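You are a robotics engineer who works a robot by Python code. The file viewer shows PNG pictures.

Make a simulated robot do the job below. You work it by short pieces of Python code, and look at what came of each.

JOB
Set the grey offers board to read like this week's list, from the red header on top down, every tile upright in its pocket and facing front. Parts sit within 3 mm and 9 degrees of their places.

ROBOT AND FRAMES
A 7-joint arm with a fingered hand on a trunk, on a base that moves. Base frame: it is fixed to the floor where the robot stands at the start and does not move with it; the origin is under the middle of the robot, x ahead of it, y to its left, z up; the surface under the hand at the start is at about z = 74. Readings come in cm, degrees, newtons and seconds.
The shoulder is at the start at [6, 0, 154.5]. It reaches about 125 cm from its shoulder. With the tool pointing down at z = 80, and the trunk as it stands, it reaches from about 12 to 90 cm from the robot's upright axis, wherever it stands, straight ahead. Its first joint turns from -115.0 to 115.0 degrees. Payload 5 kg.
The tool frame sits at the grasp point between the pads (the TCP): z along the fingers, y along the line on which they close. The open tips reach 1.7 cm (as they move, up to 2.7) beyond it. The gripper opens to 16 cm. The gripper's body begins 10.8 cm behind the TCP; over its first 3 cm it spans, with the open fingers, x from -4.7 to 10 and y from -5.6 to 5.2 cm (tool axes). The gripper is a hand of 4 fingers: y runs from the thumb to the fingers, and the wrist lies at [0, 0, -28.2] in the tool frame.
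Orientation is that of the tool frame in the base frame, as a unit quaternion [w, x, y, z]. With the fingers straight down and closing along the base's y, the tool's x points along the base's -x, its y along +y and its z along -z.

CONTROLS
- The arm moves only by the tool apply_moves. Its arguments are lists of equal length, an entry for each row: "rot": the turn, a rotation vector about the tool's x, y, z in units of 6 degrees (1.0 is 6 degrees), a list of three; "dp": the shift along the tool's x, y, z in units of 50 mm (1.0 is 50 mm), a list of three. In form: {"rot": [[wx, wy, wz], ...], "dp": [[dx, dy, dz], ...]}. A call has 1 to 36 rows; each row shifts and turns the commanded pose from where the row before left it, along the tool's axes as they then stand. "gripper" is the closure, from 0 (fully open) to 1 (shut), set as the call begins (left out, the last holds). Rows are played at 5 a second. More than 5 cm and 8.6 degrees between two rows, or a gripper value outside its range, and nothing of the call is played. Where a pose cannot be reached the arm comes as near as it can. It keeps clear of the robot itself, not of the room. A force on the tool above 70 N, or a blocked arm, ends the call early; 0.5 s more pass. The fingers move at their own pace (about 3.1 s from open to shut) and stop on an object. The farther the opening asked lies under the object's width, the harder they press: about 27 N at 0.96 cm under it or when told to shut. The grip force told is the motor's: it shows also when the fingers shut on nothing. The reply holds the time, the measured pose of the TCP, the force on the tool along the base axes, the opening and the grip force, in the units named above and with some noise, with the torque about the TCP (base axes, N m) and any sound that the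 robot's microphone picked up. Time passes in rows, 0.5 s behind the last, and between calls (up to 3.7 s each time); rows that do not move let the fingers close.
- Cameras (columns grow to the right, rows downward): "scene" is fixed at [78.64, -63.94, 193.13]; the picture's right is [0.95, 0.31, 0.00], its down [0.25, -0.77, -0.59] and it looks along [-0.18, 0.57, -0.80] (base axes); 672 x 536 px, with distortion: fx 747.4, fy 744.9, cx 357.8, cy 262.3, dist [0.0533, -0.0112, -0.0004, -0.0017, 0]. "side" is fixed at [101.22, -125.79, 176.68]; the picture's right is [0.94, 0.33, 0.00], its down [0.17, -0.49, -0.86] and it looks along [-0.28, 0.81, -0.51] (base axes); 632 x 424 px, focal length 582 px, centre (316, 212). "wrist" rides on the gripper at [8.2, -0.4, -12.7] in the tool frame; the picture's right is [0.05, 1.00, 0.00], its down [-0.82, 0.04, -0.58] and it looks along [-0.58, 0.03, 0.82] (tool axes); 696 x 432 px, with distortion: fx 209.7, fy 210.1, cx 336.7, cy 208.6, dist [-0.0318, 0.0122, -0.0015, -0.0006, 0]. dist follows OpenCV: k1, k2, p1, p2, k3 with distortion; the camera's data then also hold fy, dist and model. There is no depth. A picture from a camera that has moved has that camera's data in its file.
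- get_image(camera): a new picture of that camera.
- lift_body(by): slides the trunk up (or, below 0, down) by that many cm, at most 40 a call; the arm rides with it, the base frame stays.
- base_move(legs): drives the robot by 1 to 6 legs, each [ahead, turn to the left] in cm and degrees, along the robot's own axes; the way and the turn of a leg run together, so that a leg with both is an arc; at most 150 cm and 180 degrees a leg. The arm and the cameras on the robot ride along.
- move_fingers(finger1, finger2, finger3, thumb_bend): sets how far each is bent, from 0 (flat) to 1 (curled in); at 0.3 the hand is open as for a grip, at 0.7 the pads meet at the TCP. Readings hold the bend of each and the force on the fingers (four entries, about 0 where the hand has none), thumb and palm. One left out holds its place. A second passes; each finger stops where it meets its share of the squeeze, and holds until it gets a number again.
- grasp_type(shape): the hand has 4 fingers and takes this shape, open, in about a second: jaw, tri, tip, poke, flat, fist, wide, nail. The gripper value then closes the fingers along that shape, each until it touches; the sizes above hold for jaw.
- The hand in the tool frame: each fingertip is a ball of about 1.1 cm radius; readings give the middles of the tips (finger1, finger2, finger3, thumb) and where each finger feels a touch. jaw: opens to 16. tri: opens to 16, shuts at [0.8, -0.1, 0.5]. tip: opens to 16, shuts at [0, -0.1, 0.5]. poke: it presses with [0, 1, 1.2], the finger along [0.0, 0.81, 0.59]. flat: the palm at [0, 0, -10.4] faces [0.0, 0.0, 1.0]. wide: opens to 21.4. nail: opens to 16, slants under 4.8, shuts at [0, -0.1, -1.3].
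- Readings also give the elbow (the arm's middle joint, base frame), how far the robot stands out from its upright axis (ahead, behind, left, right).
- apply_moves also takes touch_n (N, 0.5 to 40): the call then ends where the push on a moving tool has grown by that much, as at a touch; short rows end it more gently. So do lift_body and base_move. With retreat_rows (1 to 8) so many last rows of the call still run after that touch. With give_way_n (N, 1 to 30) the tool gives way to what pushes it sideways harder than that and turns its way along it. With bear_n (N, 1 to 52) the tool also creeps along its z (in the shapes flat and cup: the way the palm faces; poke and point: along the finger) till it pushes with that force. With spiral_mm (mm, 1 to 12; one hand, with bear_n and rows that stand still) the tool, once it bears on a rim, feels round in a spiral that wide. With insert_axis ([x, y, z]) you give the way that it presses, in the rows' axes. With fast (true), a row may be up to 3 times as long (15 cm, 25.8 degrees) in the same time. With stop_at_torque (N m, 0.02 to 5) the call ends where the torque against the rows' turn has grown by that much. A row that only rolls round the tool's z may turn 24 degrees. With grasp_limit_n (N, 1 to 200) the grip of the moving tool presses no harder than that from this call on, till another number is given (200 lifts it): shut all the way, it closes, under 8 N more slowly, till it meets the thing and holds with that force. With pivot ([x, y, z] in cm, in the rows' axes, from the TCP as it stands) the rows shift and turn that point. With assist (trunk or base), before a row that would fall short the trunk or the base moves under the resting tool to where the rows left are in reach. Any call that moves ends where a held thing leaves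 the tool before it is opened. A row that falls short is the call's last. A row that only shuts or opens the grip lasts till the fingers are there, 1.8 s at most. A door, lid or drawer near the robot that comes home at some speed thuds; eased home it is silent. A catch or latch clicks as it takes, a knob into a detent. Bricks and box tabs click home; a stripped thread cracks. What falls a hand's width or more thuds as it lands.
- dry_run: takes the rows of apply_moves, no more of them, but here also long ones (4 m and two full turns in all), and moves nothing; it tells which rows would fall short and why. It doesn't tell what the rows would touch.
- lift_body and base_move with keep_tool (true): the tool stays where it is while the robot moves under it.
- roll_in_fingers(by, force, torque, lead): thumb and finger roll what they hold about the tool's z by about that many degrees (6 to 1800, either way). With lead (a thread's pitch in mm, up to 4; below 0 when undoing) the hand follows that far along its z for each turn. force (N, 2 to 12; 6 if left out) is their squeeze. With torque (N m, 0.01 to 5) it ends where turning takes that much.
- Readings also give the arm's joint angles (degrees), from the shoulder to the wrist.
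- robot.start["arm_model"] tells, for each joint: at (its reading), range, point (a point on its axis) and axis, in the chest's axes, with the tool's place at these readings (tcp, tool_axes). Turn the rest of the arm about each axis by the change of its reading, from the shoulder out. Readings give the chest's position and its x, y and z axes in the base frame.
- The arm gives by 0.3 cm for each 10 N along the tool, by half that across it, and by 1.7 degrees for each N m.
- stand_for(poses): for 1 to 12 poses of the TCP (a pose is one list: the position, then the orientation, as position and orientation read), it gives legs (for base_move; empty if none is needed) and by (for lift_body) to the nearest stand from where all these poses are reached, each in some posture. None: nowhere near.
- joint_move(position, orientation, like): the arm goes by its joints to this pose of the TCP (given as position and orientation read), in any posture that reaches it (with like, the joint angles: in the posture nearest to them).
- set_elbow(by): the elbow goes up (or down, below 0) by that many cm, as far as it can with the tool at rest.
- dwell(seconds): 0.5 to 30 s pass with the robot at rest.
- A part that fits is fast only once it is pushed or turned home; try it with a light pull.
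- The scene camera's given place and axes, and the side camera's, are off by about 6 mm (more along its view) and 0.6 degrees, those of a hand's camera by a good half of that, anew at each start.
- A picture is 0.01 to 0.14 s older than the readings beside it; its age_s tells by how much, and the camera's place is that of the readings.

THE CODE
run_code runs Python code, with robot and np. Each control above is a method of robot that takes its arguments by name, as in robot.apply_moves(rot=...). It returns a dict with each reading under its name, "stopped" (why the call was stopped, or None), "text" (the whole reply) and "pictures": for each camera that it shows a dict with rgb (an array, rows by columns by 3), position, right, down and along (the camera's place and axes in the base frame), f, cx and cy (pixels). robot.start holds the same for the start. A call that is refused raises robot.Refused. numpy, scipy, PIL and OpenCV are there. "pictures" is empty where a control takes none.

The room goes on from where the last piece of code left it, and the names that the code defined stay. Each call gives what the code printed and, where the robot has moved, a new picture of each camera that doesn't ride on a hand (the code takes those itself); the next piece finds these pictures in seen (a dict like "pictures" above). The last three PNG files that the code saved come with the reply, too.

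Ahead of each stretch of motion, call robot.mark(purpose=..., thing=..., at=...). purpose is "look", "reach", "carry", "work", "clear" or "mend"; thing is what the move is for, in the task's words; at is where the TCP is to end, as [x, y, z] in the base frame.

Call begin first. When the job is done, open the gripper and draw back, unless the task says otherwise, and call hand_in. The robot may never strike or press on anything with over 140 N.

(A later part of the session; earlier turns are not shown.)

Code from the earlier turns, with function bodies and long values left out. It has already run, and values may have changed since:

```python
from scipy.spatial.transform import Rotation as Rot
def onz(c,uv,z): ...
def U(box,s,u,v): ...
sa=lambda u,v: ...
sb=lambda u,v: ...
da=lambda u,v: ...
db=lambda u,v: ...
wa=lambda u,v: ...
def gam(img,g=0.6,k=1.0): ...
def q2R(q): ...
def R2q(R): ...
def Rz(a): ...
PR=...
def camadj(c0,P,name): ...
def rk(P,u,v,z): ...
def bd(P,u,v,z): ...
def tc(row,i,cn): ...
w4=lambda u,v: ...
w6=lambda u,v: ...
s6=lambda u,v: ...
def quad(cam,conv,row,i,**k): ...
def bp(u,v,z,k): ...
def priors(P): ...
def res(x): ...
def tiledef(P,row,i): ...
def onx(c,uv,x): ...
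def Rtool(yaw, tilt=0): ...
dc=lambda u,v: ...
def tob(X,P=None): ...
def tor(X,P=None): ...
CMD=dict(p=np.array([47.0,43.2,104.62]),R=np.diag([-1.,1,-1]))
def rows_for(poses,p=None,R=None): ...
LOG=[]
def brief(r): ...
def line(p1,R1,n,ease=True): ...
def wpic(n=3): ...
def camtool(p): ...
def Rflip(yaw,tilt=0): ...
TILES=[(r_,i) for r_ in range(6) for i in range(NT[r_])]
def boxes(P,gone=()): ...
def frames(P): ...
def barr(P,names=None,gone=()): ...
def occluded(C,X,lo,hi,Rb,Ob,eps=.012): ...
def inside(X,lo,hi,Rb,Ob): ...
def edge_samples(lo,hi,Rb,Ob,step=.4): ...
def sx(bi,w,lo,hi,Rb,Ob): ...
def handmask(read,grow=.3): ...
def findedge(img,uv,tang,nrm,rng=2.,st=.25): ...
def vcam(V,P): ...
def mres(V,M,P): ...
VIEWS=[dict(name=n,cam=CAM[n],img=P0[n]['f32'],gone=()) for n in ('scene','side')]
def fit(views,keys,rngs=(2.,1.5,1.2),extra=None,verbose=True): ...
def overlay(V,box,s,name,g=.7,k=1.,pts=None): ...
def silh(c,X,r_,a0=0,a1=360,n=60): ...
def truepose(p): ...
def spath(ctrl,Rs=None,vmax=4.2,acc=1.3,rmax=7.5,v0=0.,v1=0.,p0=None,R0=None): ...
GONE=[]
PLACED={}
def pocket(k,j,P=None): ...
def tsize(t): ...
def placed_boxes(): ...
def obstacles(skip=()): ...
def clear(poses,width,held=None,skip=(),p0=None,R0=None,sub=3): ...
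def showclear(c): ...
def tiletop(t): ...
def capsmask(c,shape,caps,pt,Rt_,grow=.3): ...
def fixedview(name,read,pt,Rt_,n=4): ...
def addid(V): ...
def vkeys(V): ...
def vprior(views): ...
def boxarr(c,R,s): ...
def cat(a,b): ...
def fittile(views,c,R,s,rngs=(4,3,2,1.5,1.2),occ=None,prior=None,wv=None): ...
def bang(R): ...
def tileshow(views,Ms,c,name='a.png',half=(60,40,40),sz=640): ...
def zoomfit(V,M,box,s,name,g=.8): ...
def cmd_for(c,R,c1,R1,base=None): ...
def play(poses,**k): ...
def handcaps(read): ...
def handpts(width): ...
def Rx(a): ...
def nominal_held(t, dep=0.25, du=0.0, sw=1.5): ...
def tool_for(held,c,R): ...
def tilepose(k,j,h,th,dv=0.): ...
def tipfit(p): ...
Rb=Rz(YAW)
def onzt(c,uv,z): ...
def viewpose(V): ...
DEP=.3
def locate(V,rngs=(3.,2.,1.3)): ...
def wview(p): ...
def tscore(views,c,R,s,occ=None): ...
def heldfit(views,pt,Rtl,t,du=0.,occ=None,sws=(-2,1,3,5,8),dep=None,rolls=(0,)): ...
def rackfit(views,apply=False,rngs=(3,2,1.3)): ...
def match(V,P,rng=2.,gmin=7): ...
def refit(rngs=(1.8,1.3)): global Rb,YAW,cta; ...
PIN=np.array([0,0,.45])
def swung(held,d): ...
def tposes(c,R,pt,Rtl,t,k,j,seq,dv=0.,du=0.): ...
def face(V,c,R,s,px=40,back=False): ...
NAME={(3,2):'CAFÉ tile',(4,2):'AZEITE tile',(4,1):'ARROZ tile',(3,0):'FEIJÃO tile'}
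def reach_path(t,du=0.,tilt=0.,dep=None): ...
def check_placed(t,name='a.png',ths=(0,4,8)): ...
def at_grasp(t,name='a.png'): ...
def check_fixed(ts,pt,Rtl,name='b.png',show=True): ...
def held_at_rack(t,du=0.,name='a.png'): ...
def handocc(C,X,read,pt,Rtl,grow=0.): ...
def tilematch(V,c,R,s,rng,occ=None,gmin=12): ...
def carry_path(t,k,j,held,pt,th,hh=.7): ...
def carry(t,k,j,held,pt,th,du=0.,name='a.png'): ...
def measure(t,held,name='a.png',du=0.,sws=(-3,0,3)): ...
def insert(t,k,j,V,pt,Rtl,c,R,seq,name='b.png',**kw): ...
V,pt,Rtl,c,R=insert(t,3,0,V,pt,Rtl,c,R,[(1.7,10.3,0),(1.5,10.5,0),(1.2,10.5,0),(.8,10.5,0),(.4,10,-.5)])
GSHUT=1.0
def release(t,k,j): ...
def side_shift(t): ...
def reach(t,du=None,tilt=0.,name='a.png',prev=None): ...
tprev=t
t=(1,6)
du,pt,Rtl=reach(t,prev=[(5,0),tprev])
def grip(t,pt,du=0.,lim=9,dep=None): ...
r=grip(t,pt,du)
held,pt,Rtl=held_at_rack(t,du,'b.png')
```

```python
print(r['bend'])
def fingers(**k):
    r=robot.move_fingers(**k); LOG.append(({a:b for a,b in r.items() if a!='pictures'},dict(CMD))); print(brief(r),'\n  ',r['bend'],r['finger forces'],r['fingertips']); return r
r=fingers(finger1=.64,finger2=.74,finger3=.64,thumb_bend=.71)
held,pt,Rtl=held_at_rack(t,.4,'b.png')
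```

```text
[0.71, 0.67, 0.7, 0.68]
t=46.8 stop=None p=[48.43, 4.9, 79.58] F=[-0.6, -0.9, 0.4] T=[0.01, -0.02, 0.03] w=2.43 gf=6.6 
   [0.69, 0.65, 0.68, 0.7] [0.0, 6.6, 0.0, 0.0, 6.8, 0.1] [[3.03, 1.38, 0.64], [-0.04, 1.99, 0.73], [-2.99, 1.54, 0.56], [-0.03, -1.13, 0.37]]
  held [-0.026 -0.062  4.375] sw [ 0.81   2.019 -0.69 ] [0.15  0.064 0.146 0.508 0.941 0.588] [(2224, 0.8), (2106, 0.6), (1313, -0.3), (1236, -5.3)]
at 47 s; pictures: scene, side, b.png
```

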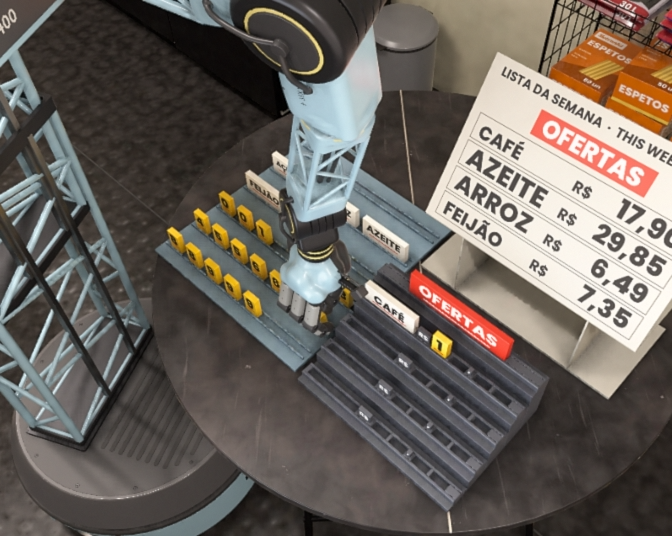

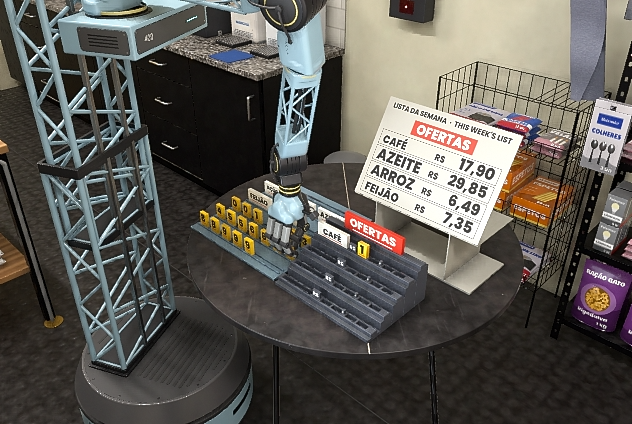

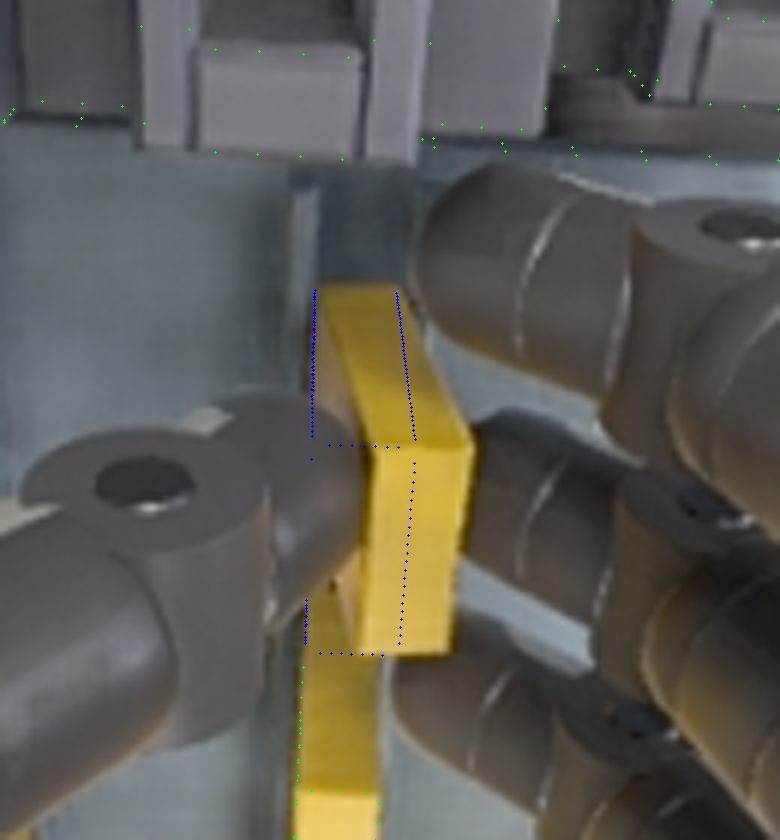

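```python
FT=[None]
def pin_of(read):
    ft=np.array(read['fingertips']); return np.array([0,(ft[1,1]+ft[3,1])/2+.1,.45])
def handpts(width):
    ft=[[x,.95+width/2,.58] for x in (3,0,-3)]+[[0,-1.27-width/2,.36]]
    if width<1.2 and FT[0] is not None: ft=FT[0]
    Pn=[];rad=[];lab=[]
    for i,(a,b,r_) in enumerate(handcaps(dict(fingertips=ft))):
        for s in np.linspace(0,1,11): Pn.append(a+(b-a)*s); rad.append(r_); lab.append(['f1','f2','f3','th'][i//3]+'.'+str(i%3))
    for x in (-2,0,2):
        for y in (-3,0,3): Pn.append([x,y,-13.2]); rad.append(2.8); lab.append('palm')
    Pn.append([8.4,-.4,-13.]); rad.append(2.); lab.append('cam')
    return np.array(Pn,float),np.array(rad),lab
def heldfit(views,pt,Rtl,t,du=0.,occ=None,sws=(-2,1,3,5,8),dep=None,rolls=(0,)):
    global PIN
    s=tsize(t); out=[]; rd=views[0]['read']; pin=pin_of(rd); PIN=pin; FT[0]=rd['fingertips']; dep=DEP if dep is None else dep
    def prior(c,R):
        ct_=(c-pt)@Rtl; Rr=Rtl.T@R
        return [(pin-ct_)@Rr[:,1]/.1,((pin-ct_)@Rr[:,2]-(5-dep-.45))/.12]
    for sw in sws:
      for ro in rolls:
        h=nominal_held(t,dep,du,sw); D=Rot.from_euler('y',ro,degrees=True).as_matrix()
        hc=D@(h[0]+[0,.1,-.45])+pin
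        c,R,sdv,Ms=fittile(views,pt+Rtl@hc,Rtl@D@h[1],s,rngs=(3,2,1.2),occ=occ,prior=prior)
        out.append((tscore(views,c,R,s,occ),c,R,sdv,Ms))
    out.sort(key=lambda a:-a[0]); return out[0][1:],[(int(a[0]),round(float(bang(a[2])[0]),1)) for a in out]
def held_at_rack(t,name='a.png'):
    p=wpic(); V=wview(p); V['only']='r'; V['extra']=cat(V['extra'],boxarr(tiletop(t)-[0,0,5.03],Rb,tsize(t)+[.2,1.,0]))
    pt,Rtl,n,e=locate(V,(4,3,2,1.3)); o=Rb.T@(pt-tiletop(t))
    (c,R,sdv,Ms),sc=heldfit([V],pt,Rtl,t,o[0],occ=barr(PR,gone=GONE)[1:],sws=(-3,0,3,6,9),dep=-o[2])
    print('  held',(c-pt)@Rtl,'sw',np.degrees(Rot.from_matrix(Rtl.T@R@np.diag([1.,-1,-1])).as_rotvec()),sdv[:3],sc)
    if name: zoomfit(V,Ms[0],*(((280,110,410,250),5) if t[0]<3 else ((240,50,440,260),4)),name,.7)
    return ((c-pt)@Rtl,Rtl.T@R,tsize(t)),pt,Rtl
held,pt,Rtl=held_at_rack(t,'b.png')
```

```text
held [-0.52  -0.08   4.775] sw [ 8.765 -0.624  0.84 ] [0.038 0.025 0.064] [(4617, 8.7), (4615, 8.7), (4612, 8.7), (4609, 8.7), (4586, 8.6)]
at 47 s; pictures: b.png
```

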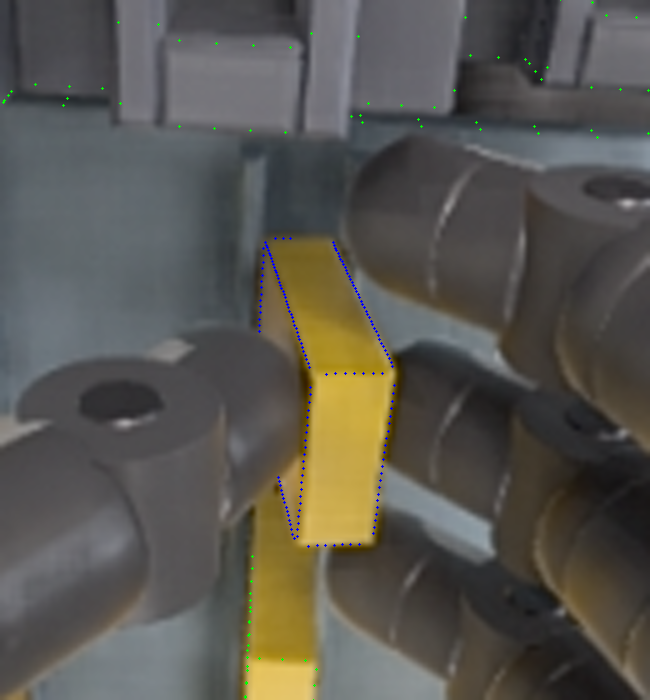

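```python
r=fingers(finger1=.64,finger2=.72,finger3=.64,thumb_bend=.675)
held,pt,Rtl=held_at_rack(t,'b.png')
```

```text
t=47.6 stop=None p=[48.43, 4.9, 79.55] F=[0.1, -0.2, 0.0] T=[-0.01, -0.02, -0.01] w=3.57 gf=0.2 
   [0.65, 0.69, 0.64, 0.66] [0.1, 0.8, 0.0, 0.1, 0.8, 0.0] [[2.93, 2.09, 0.61], [0.02, 1.42, 0.52], [-3.08, 2.2, 0.6], [0.03, -1.83, 0.3]]
  held [-0.42  -0.124  4.705] sw [0.193 0.83  0.56 ] [0.109 0.053 0.088] [(5600, 0.2), (5464, 0.1), (5387, 0.0), (5338, -0.1), (5241, 0.0)]
at 48 s; pictures: scene, side, b.png
```

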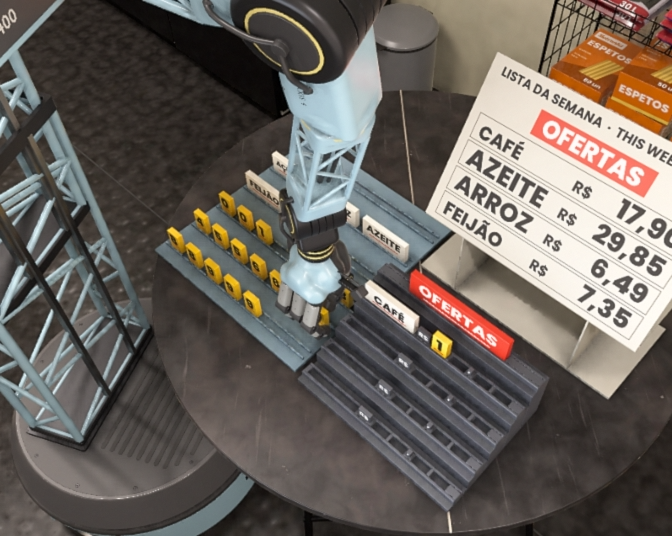

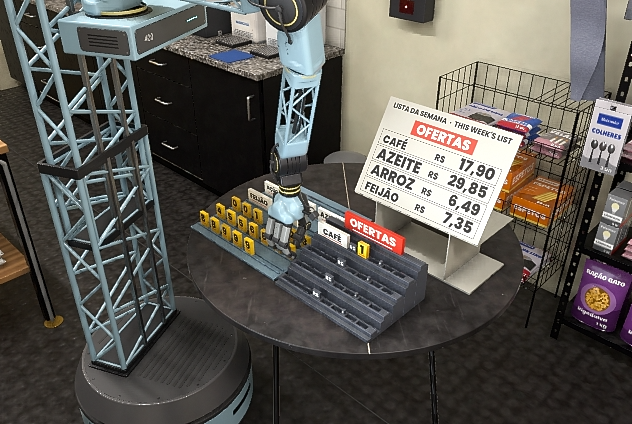

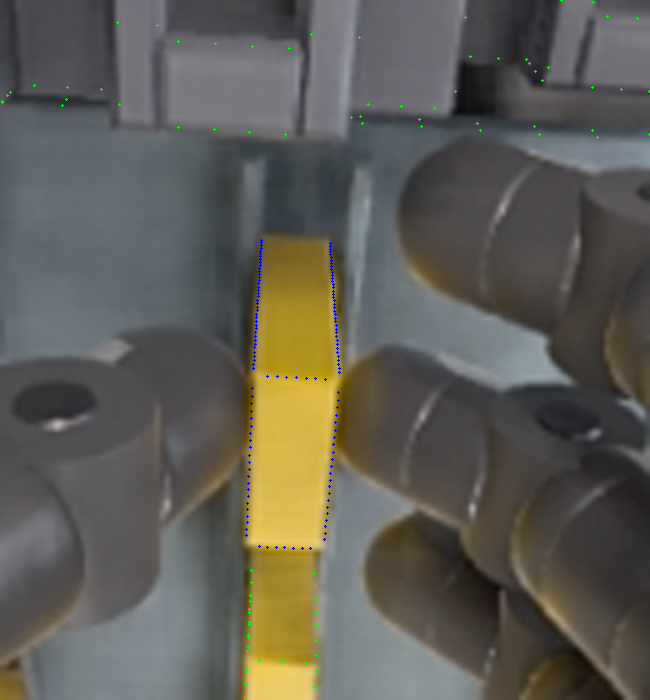

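```python
r=robot.dwell(seconds=.5); LOG.append(({a:b for a,b in r.items() if a!='pictures'},dict(CMD))); print(brief(r),r['bend'],r['finger forces'],r['fingertips'])
```

```text
t=48.1 stop=None p=[48.43, 4.9, 79.55] F=[0.8, -0.5, -0.4] T=[-0.04, 0.03, 0.01] w=3.73 gf=0.1 [0.64, 0.69, 0.64, 0.66] [0.1, 0.8, 0.0, 0.0, 0.9, 0.0] [[3.02, 2.2, 0.65], [-0.08, 1.37, 0.57], [-2.97, 2.31, 0.62], [0.0, -2.0, 0.48]]
at 48 s; pictures: scene, side
```

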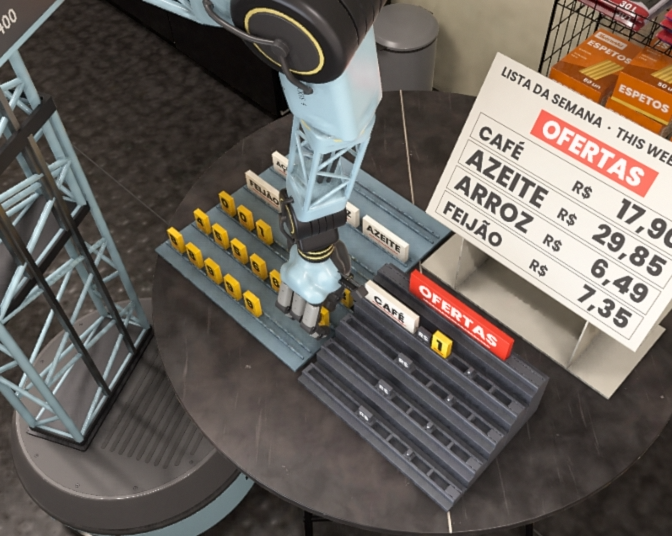

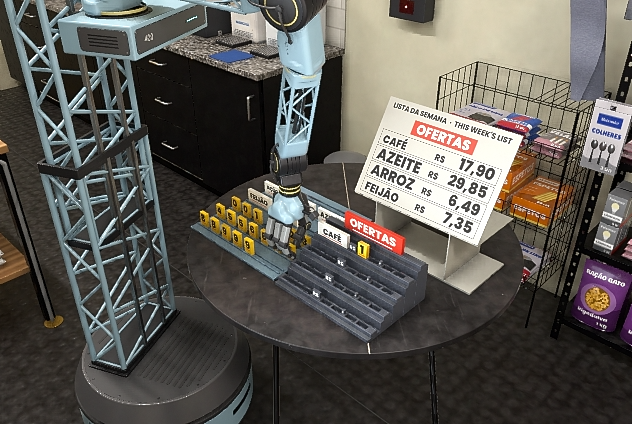

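```python
r=fingers(finger2=.75,thumb_bend=.688)
held,pt,Rtl=held_at_rack(t,'b.png')
```

```text
t=49.0 stop=None p=[48.43, 4.91, 79.56] F=[-0.7, -0.5, 0.8] T=[0.02, -0.03, 0.03] w=3.53 gf=4.1 
   [0.64, 0.69, 0.64, 0.69] [0.0, 4.5, 0.0, 0.0, 4.5, 0.0] [[3.02, 2.2, 0.65], [-0.08, 1.37, 0.57], [-2.97, 2.31, 0.62], [0.02, -1.84, 0.42]]
  held [-0.375  0.084  4.757] sw [-2.198  0.928  0.39 ] [0.106 0.057 0.087] [(5087, -2.2), (5021, -2.0), (5004, -2.3), (5002, -2.3), (5000, -2.4)]
at 49 s; pictures: scene, side, b.png
```

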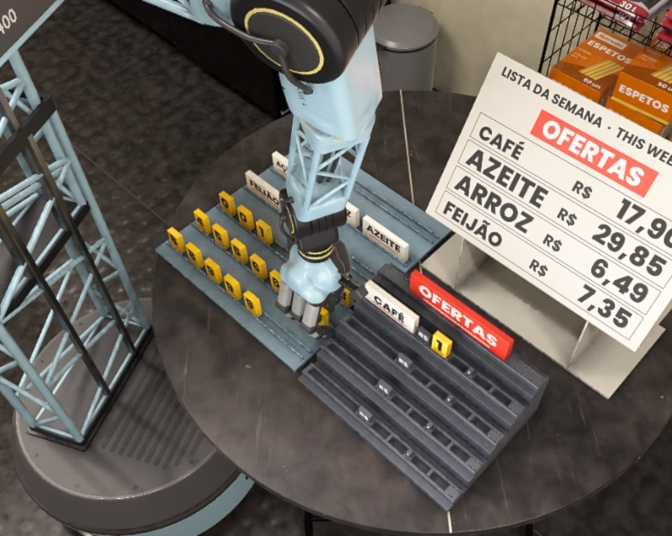

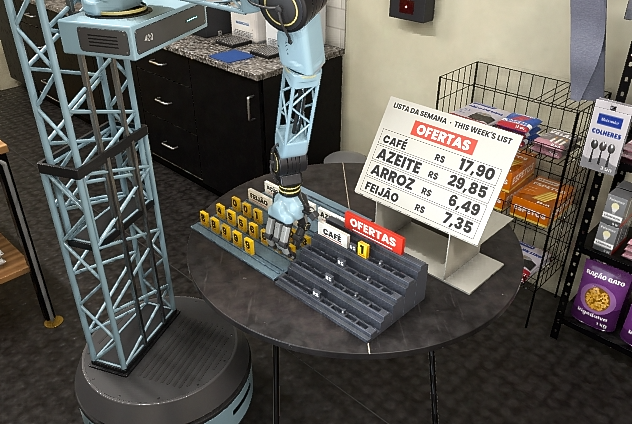

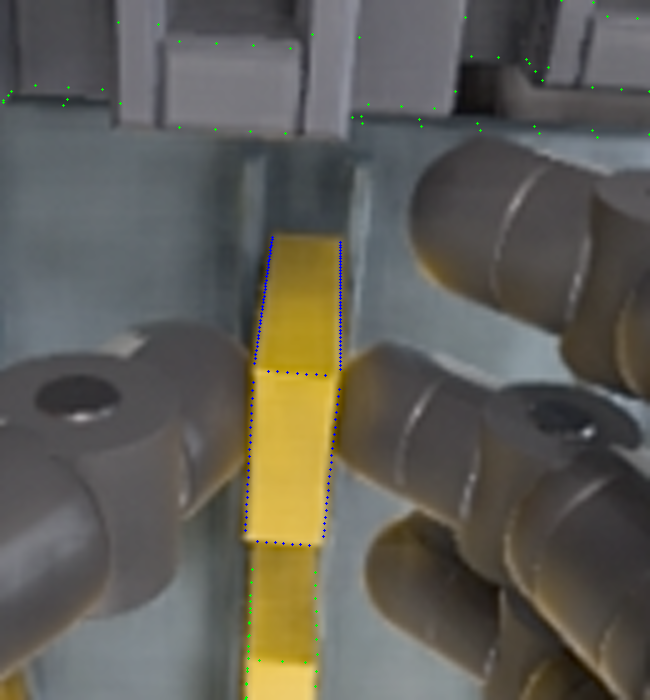

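```python
EBOARD=np.array([.03,-.12,.15])
V,pt,Rtl,c,R=carry(t,3,1,held,pt,10.5)
```

```text
carry 15 rows [0.79, 0.84, 1.41, 2.62, 2.12, 2.8, 4.19, 5.54, 6.68, 6.8, 5.75, 4.01, 2.68, 1.61, 1.25] [0.28, 1.49, 2.78, 1.59, 2.54, 3.61, 3.48, 3.71, 4.29, 4.34, 3.14, 1.08, 0.67, 0.56, 0.57]
t=52.4 stop=None p=[74.33, -2.0, 89.88] F=[0.9, 0.5, -0.7] T=[0.01, 0.03, 0.01] w=3.5 gf=4.9
  joints [7.2, 78.0, 0.6, 85.9, 42.4, 17.3, 66.7] [0.1, 4.5, 0.1, 0.0, 4.5, 0.0]
  loc 666 0.29 err [-0.037 -0.196  0.175] | tile [21.024 16.778 85.257] [12.189  0.895  0.709] sd [0.033 0.045 0.069]
   tool [-0.428  0.009  4.746] sw [-0.299 -0.072 -0.202] [(5222, 12.2), (5220, 12.1), (5219, 12.1)]
   pocket [21.142 16.801 83.269]
at 52 s; pictures: scene, side, a.png
```

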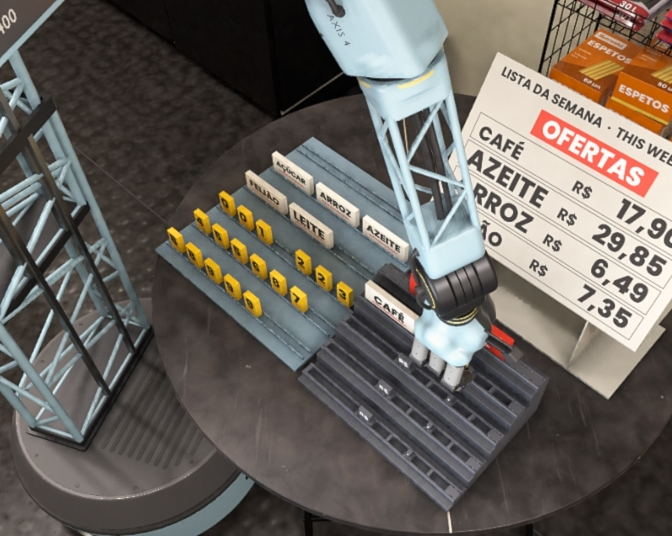

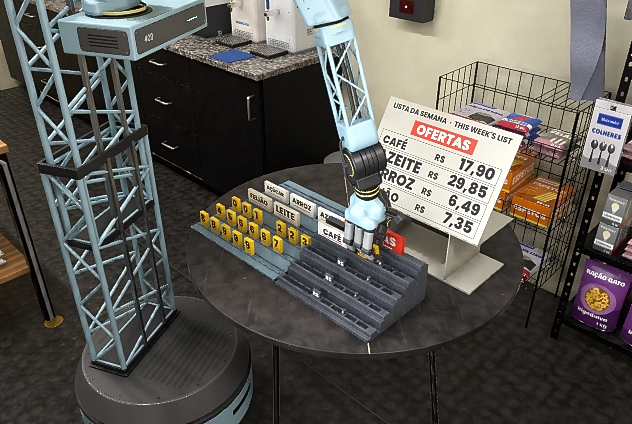

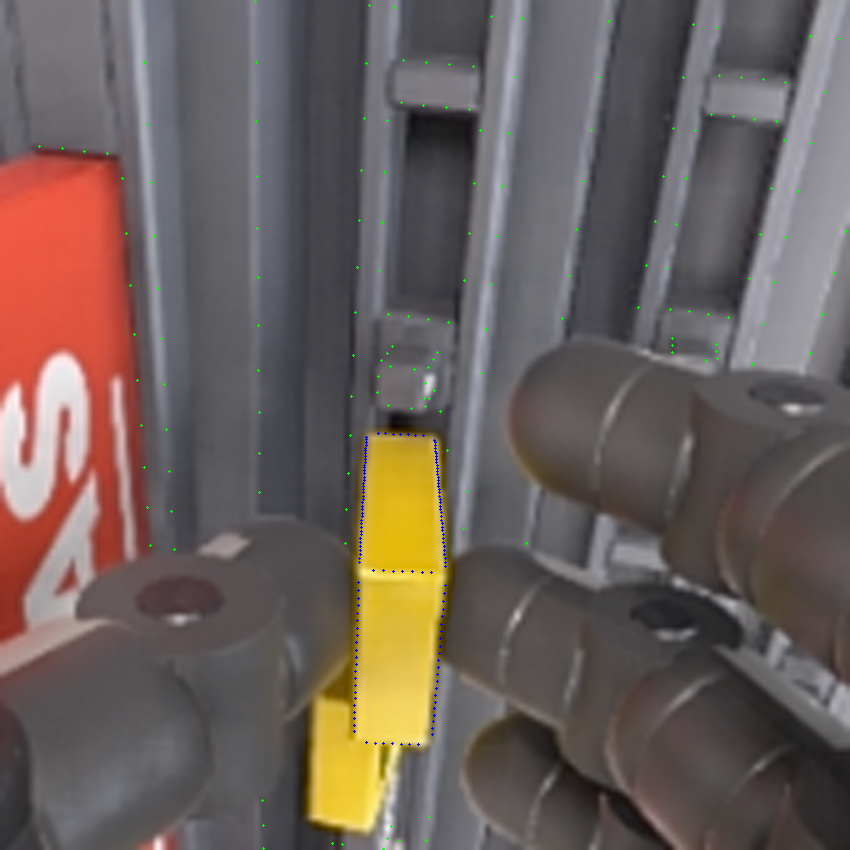

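```python
VIEWS.append(V); refit((2.2,1.6,1.2))
def remeasure(V,t,c,R,pt,Rtl):
    h=((c-pt)@Rtl,Rtl.T@R); pt,Rtl=viewpose(V); return V,pt,Rtl,pt+Rtl@h[0],Rtl@h[1]
V,pt,Rtl,c,R=remeasure(V,t,c,R,pt,Rtl); print(tob(c),pocket(3,1))
# where the pocket ends show in this picture
for name,uv in [('p2 right',(440,110)),('p3 left',(440,62)),('p2 left',(415,316))]:
    print(name,tob(onz(vcam(V,PR),U((260,70),5,*uv),PR['bz']+3*PR['sh']+PR['rh'])))
overlay(V,(250,0,520,220),5,'a.png',.7,1.2)
```

```text
rx=10.52; ry=11.36; rth=-25.11; rW=40.08; rD=44.02; rz=74.86; t=1.18; dw=3.02; dz=79.94; nw=11.04; nz=79.92; hw=20.03; hz=80.90; v0=3.48; du0=3.55; dup=5.51; nu0=7.06; nup=13.02; hu=20.07; bx=48.07; by=-7.35; bth=-25.09; bW=33.54; sd=4.81; sh=2.60; bz=75.49; rv0=1.20; rv1=3.49; rh=1.23; pv0=1.64; pv1=3.11; nL=0.82; nR=12.08; pw=3.23; p0=17.38; p1=21.15; p2=25.98; p3=29.78; hL=6.61; hR=26.88; wristtx=-0.16; wristty=0.30; wristtz=-0.17; wristwx=0.21; wristwy=0.16; wristwz=0.35; v1=10.00; v2=16.52; v3=24.04; v4=31.56; v5=39.58; sL=12.67; sR=15.21; sH=3.24; sv0=2.03; sv1=2.78; cL=23.19; cR=23.92; cH=2.45; cv0=1.98; cv1=2.76
[21.026 16.787 85.246] [21.152 16.791 83.301]
p2 right [27.539 16.706 84.529]
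p3 left [28.179 16.765 84.529]
p2 left [24.377 16.85  84.529]
at 52 s; pictures: a.png
```

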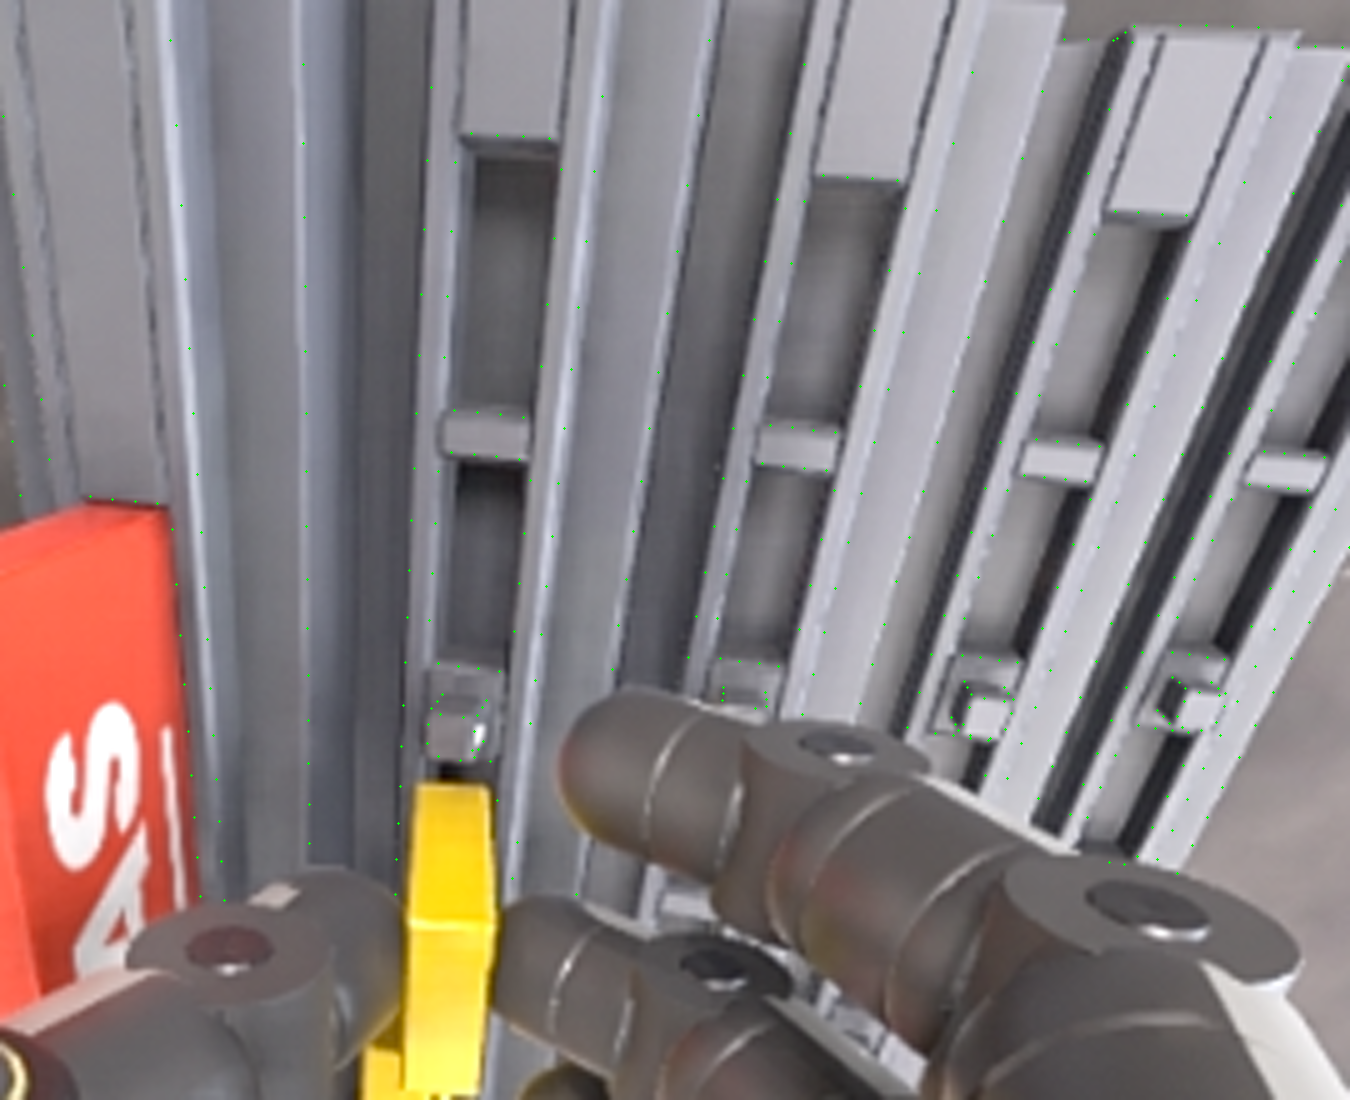

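```python
V,pt,Rtl,c,R=insert(t,3,1,V,pt,Rtl,c,R,[(1.75,11.7,0),(1.5,11.3,0),(1.2,11.2,0),(.8,11,0),(.4,10.2,-1)])
```

```text
clear [(1.25, 'th.1/P4h'), (1.08, 'th.1/P4h'), (0.94, 'th.1/P4h'), (0.71, 'th.1/P4h'), (0.48, 'th.1/P4h')] (0.15, 'th.1/P4h')
t=53.9 stop=None p=[74.64, -1.85, 88.23] F=[-0.3, 0.0, -0.4] T=[-0.04, 0.01, 0.01] w=3.5 gf=4.7
   [0.0, 4.7, 0.0, 0.1, 4.6, 0.0]
  loc 670 0.27 err [ 0.056 -0.119  0.08 ] | tile [21.056 16.936 83.693] [10.473  2.618 -0.409] sd [0.104 0.067 0.082]
   tool [-0.61   0.061  4.674] sw [-1.122 -2.541  0.549] [(4942, 10.5), (4942, 10.4), (4940, 10.4)]
   off [-0.096  0.145  0.393]
at 54 s; pictures: scene, side, b.png
```

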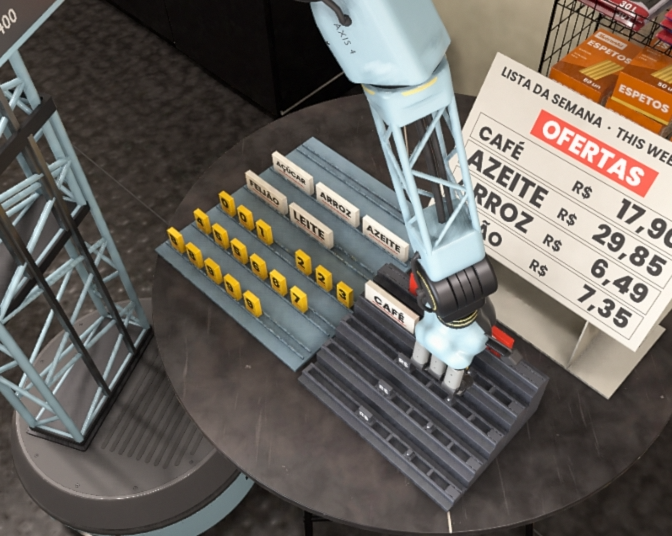

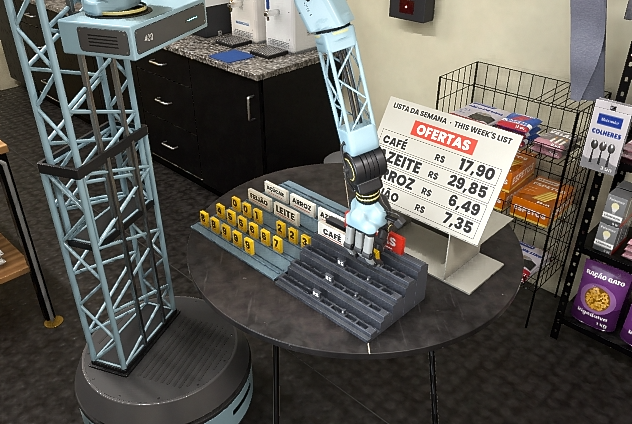

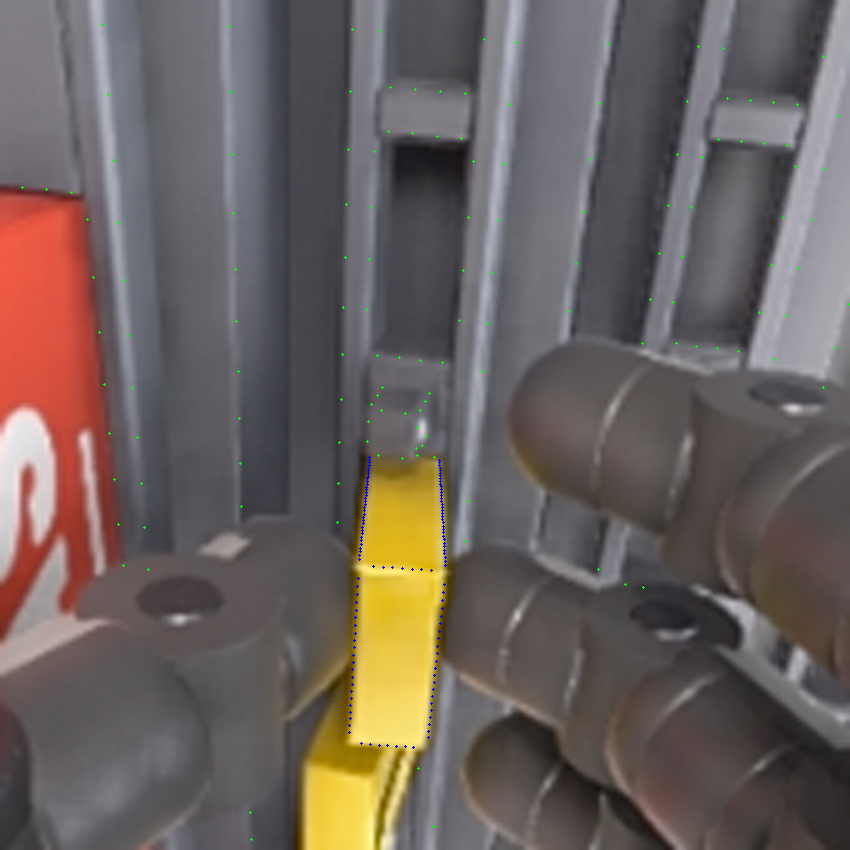

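```python
r=release(t,3,1); print(r['fingertips'])
assert max(r['finger forces'])<.6 and r['fingertips'][1][1]>1.8 and r['fingertips'][3][1]<-2.05
def side_shift(t): return 0.
tprev=t; t=(0,4)
du,pt,Rtl=reach(t,prev=[tprev])
```

```text
t=55.4 stop=None p=[74.65, -1.85, 88.22] F=[0.0, -0.2, 0.1] T=[0.01, -0.01, 0.01] w=2.09 gf=0.1
   [0.0, 0.0, 0.0, 0.0, 0.1, 0.1]
[[2.99, 2.2, 0.73], [-0.08, 1.87, 0.57], [-2.99, 2.23, 0.56], [-0.08, -2.29, 0.39]]
  reach 16 [-0.11  0.42  1.36  2.04  2.29  2.35  2.82  3.59  5.32  7.2   6.12  4.63  2.25  0.97  0.86  0.86]
t=58.9 stop=None p=[35.21, 3.45, 79.45] F=[0.8, 0.1, -0.1] T=[0.02, 0.0, -0.01] w=2.35 gf=0.0
  joints [20.9, 95.4, 17.1, 120.4, 27.3, -39.3, 70.6]
grasp off [ 0.026 -0.229 -0.33 ] err [-0.024 -0.229  0.12 ] rot [ 0.096 -0.065  0.09 ] 832 0.21
  placed digit tile 7 off [0.03 0.05 0.08] ang [-0.   0.4  0.4]
at 59 s; pictures: scene, side, a.png, b.png
```

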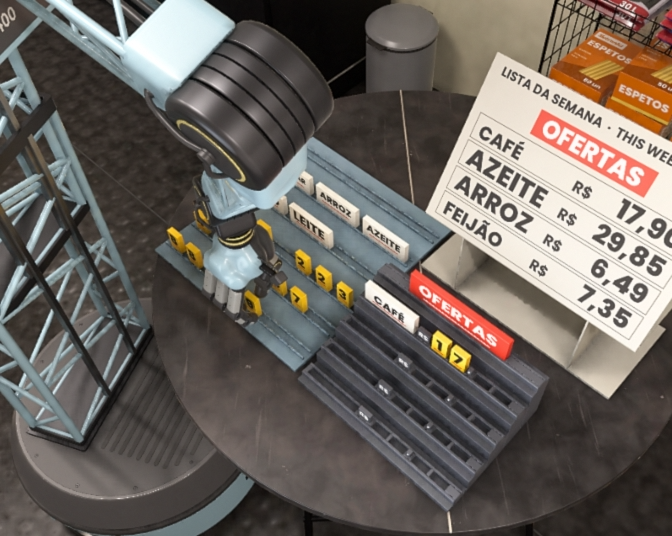

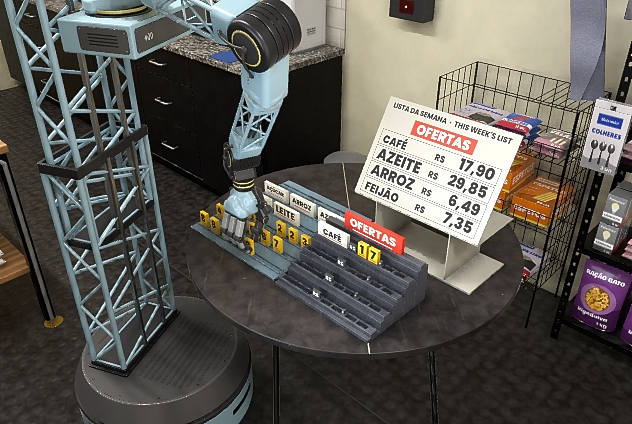

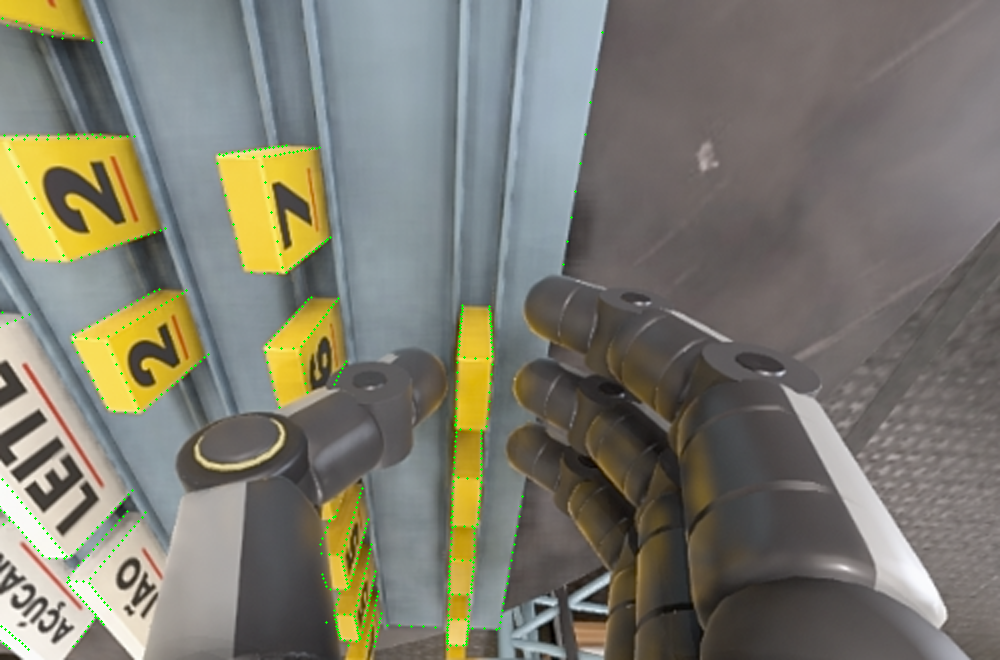

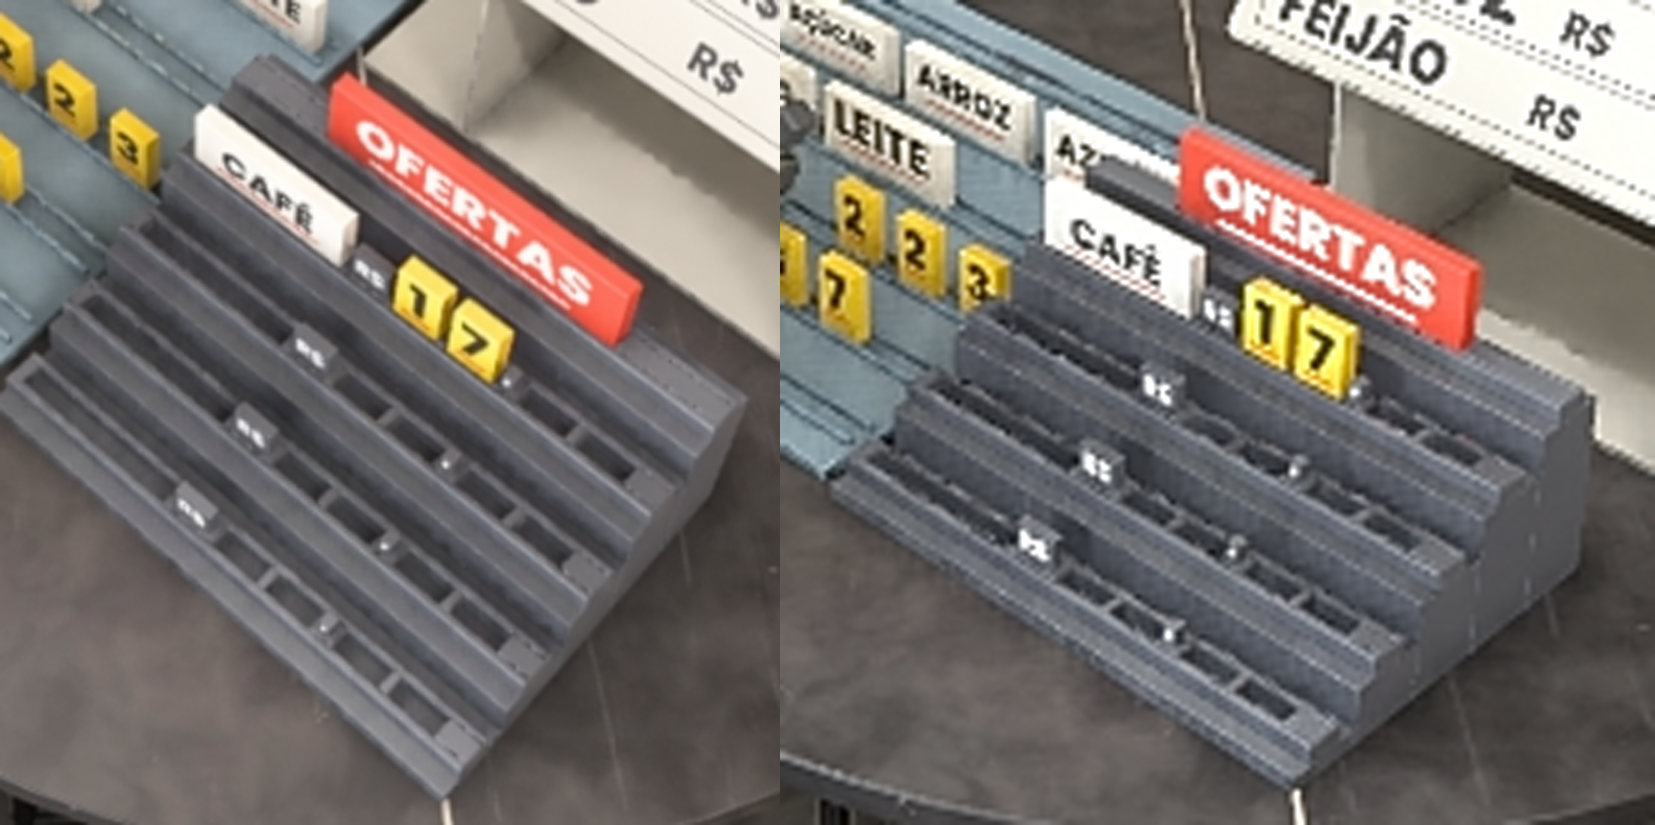

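```python
ERACK=np.array([-.03,-.03,.14])
def pinch(t,pt):
    e=Rb.T@(tiletop(t)-[0,0,DEP]-pt)+[0,-.1,0]
    if abs(e[1])>.25 or abs(e[2])>.2 or abs(e[0])>.5: play([(CMD['p']+Rb@e*.8,CMD['R'])])
    r=fingers(finger2=.75,thumb_bend=.688); GONE.append(t); return r
def pick_carry(t,k,j,pt,th):
    r=pinch(t,pt); held,pt,Rtl=held_at_rack(t,'b.png')
    assert r['finger forces'][4]>1.8 and abs(held[0][2]-4.7)<.35
    return carry(t,k,j,held,pt,th)
V,pt,Rtl,c,R=pick_carry(t,3,2,pt,10.5)
```

```text
t=60.2 stop=None p=[35.25, 3.45, 79.49] F=[-0.5, -0.2, 0.1] T=[0.02, -0.01, 0.0] w=3.53 gf=4.8 
   [0.64, 0.69, 0.64, 0.68] [0.1, 4.8, 0.0, 0.1, 4.7, 0.0] [[3.01, 2.28, 0.65], [-0.08, 1.4, 0.36], [-3.0, 2.25, 0.64], [0.0, -1.7, 0.42]]
  held [ 0.015 -0.155  4.756] sw [2.497 2.519 0.473] [0.098 0.044 0.088] [(5883, 2.6), (5840, 2.6), (5839, 2.6), (5838, 2.6), (5817, 2.5)]
  carry 17 rows [1.05, 1.18, 2.74, 5.72, 7.74, 9.28, 7.77, 7.53, 7.39, 7.16, 6.82, 6.19, 5.04, 3.76, 2.24, 1.22, 0.9] [0.24, 1.44, 3.46, 5.17, 5.93, 6.98, 6.54, 6.98, 7.06, 6.17, 5.19, 4.02, 2.46, 0.99, 1.18, 0.55, 0.57]
t=64.2 stop=None p=[78.63, -4.08, 89.63] F=[0.2, 1.2, -0.2] T=[0.02, 0.01, -0.04] w=3.39 gf=5.1
  joints [0.1, 81.6, -9.6, 75.2, 40.2, 28.1, 76.6] [0.0, 5.3, 0.0, 0.0, 5.3, 0.0]
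  loc 724 0.23 err [ 0.129 -0.256 -0.001] | tile [25.941 16.772 85.203] [14.5    2.891  1.989] sd [0.032 0.032 0.063]
   tool [-0.139 -0.298  4.654] sw [ 6.571 -0.641 -1.494] [(5987, 14.5), (5732, 14.0), (4625, 9.4)]
   pocket [25.981 16.791 83.301]
at 64 s; pictures: scene, side, b.png, a.png
```

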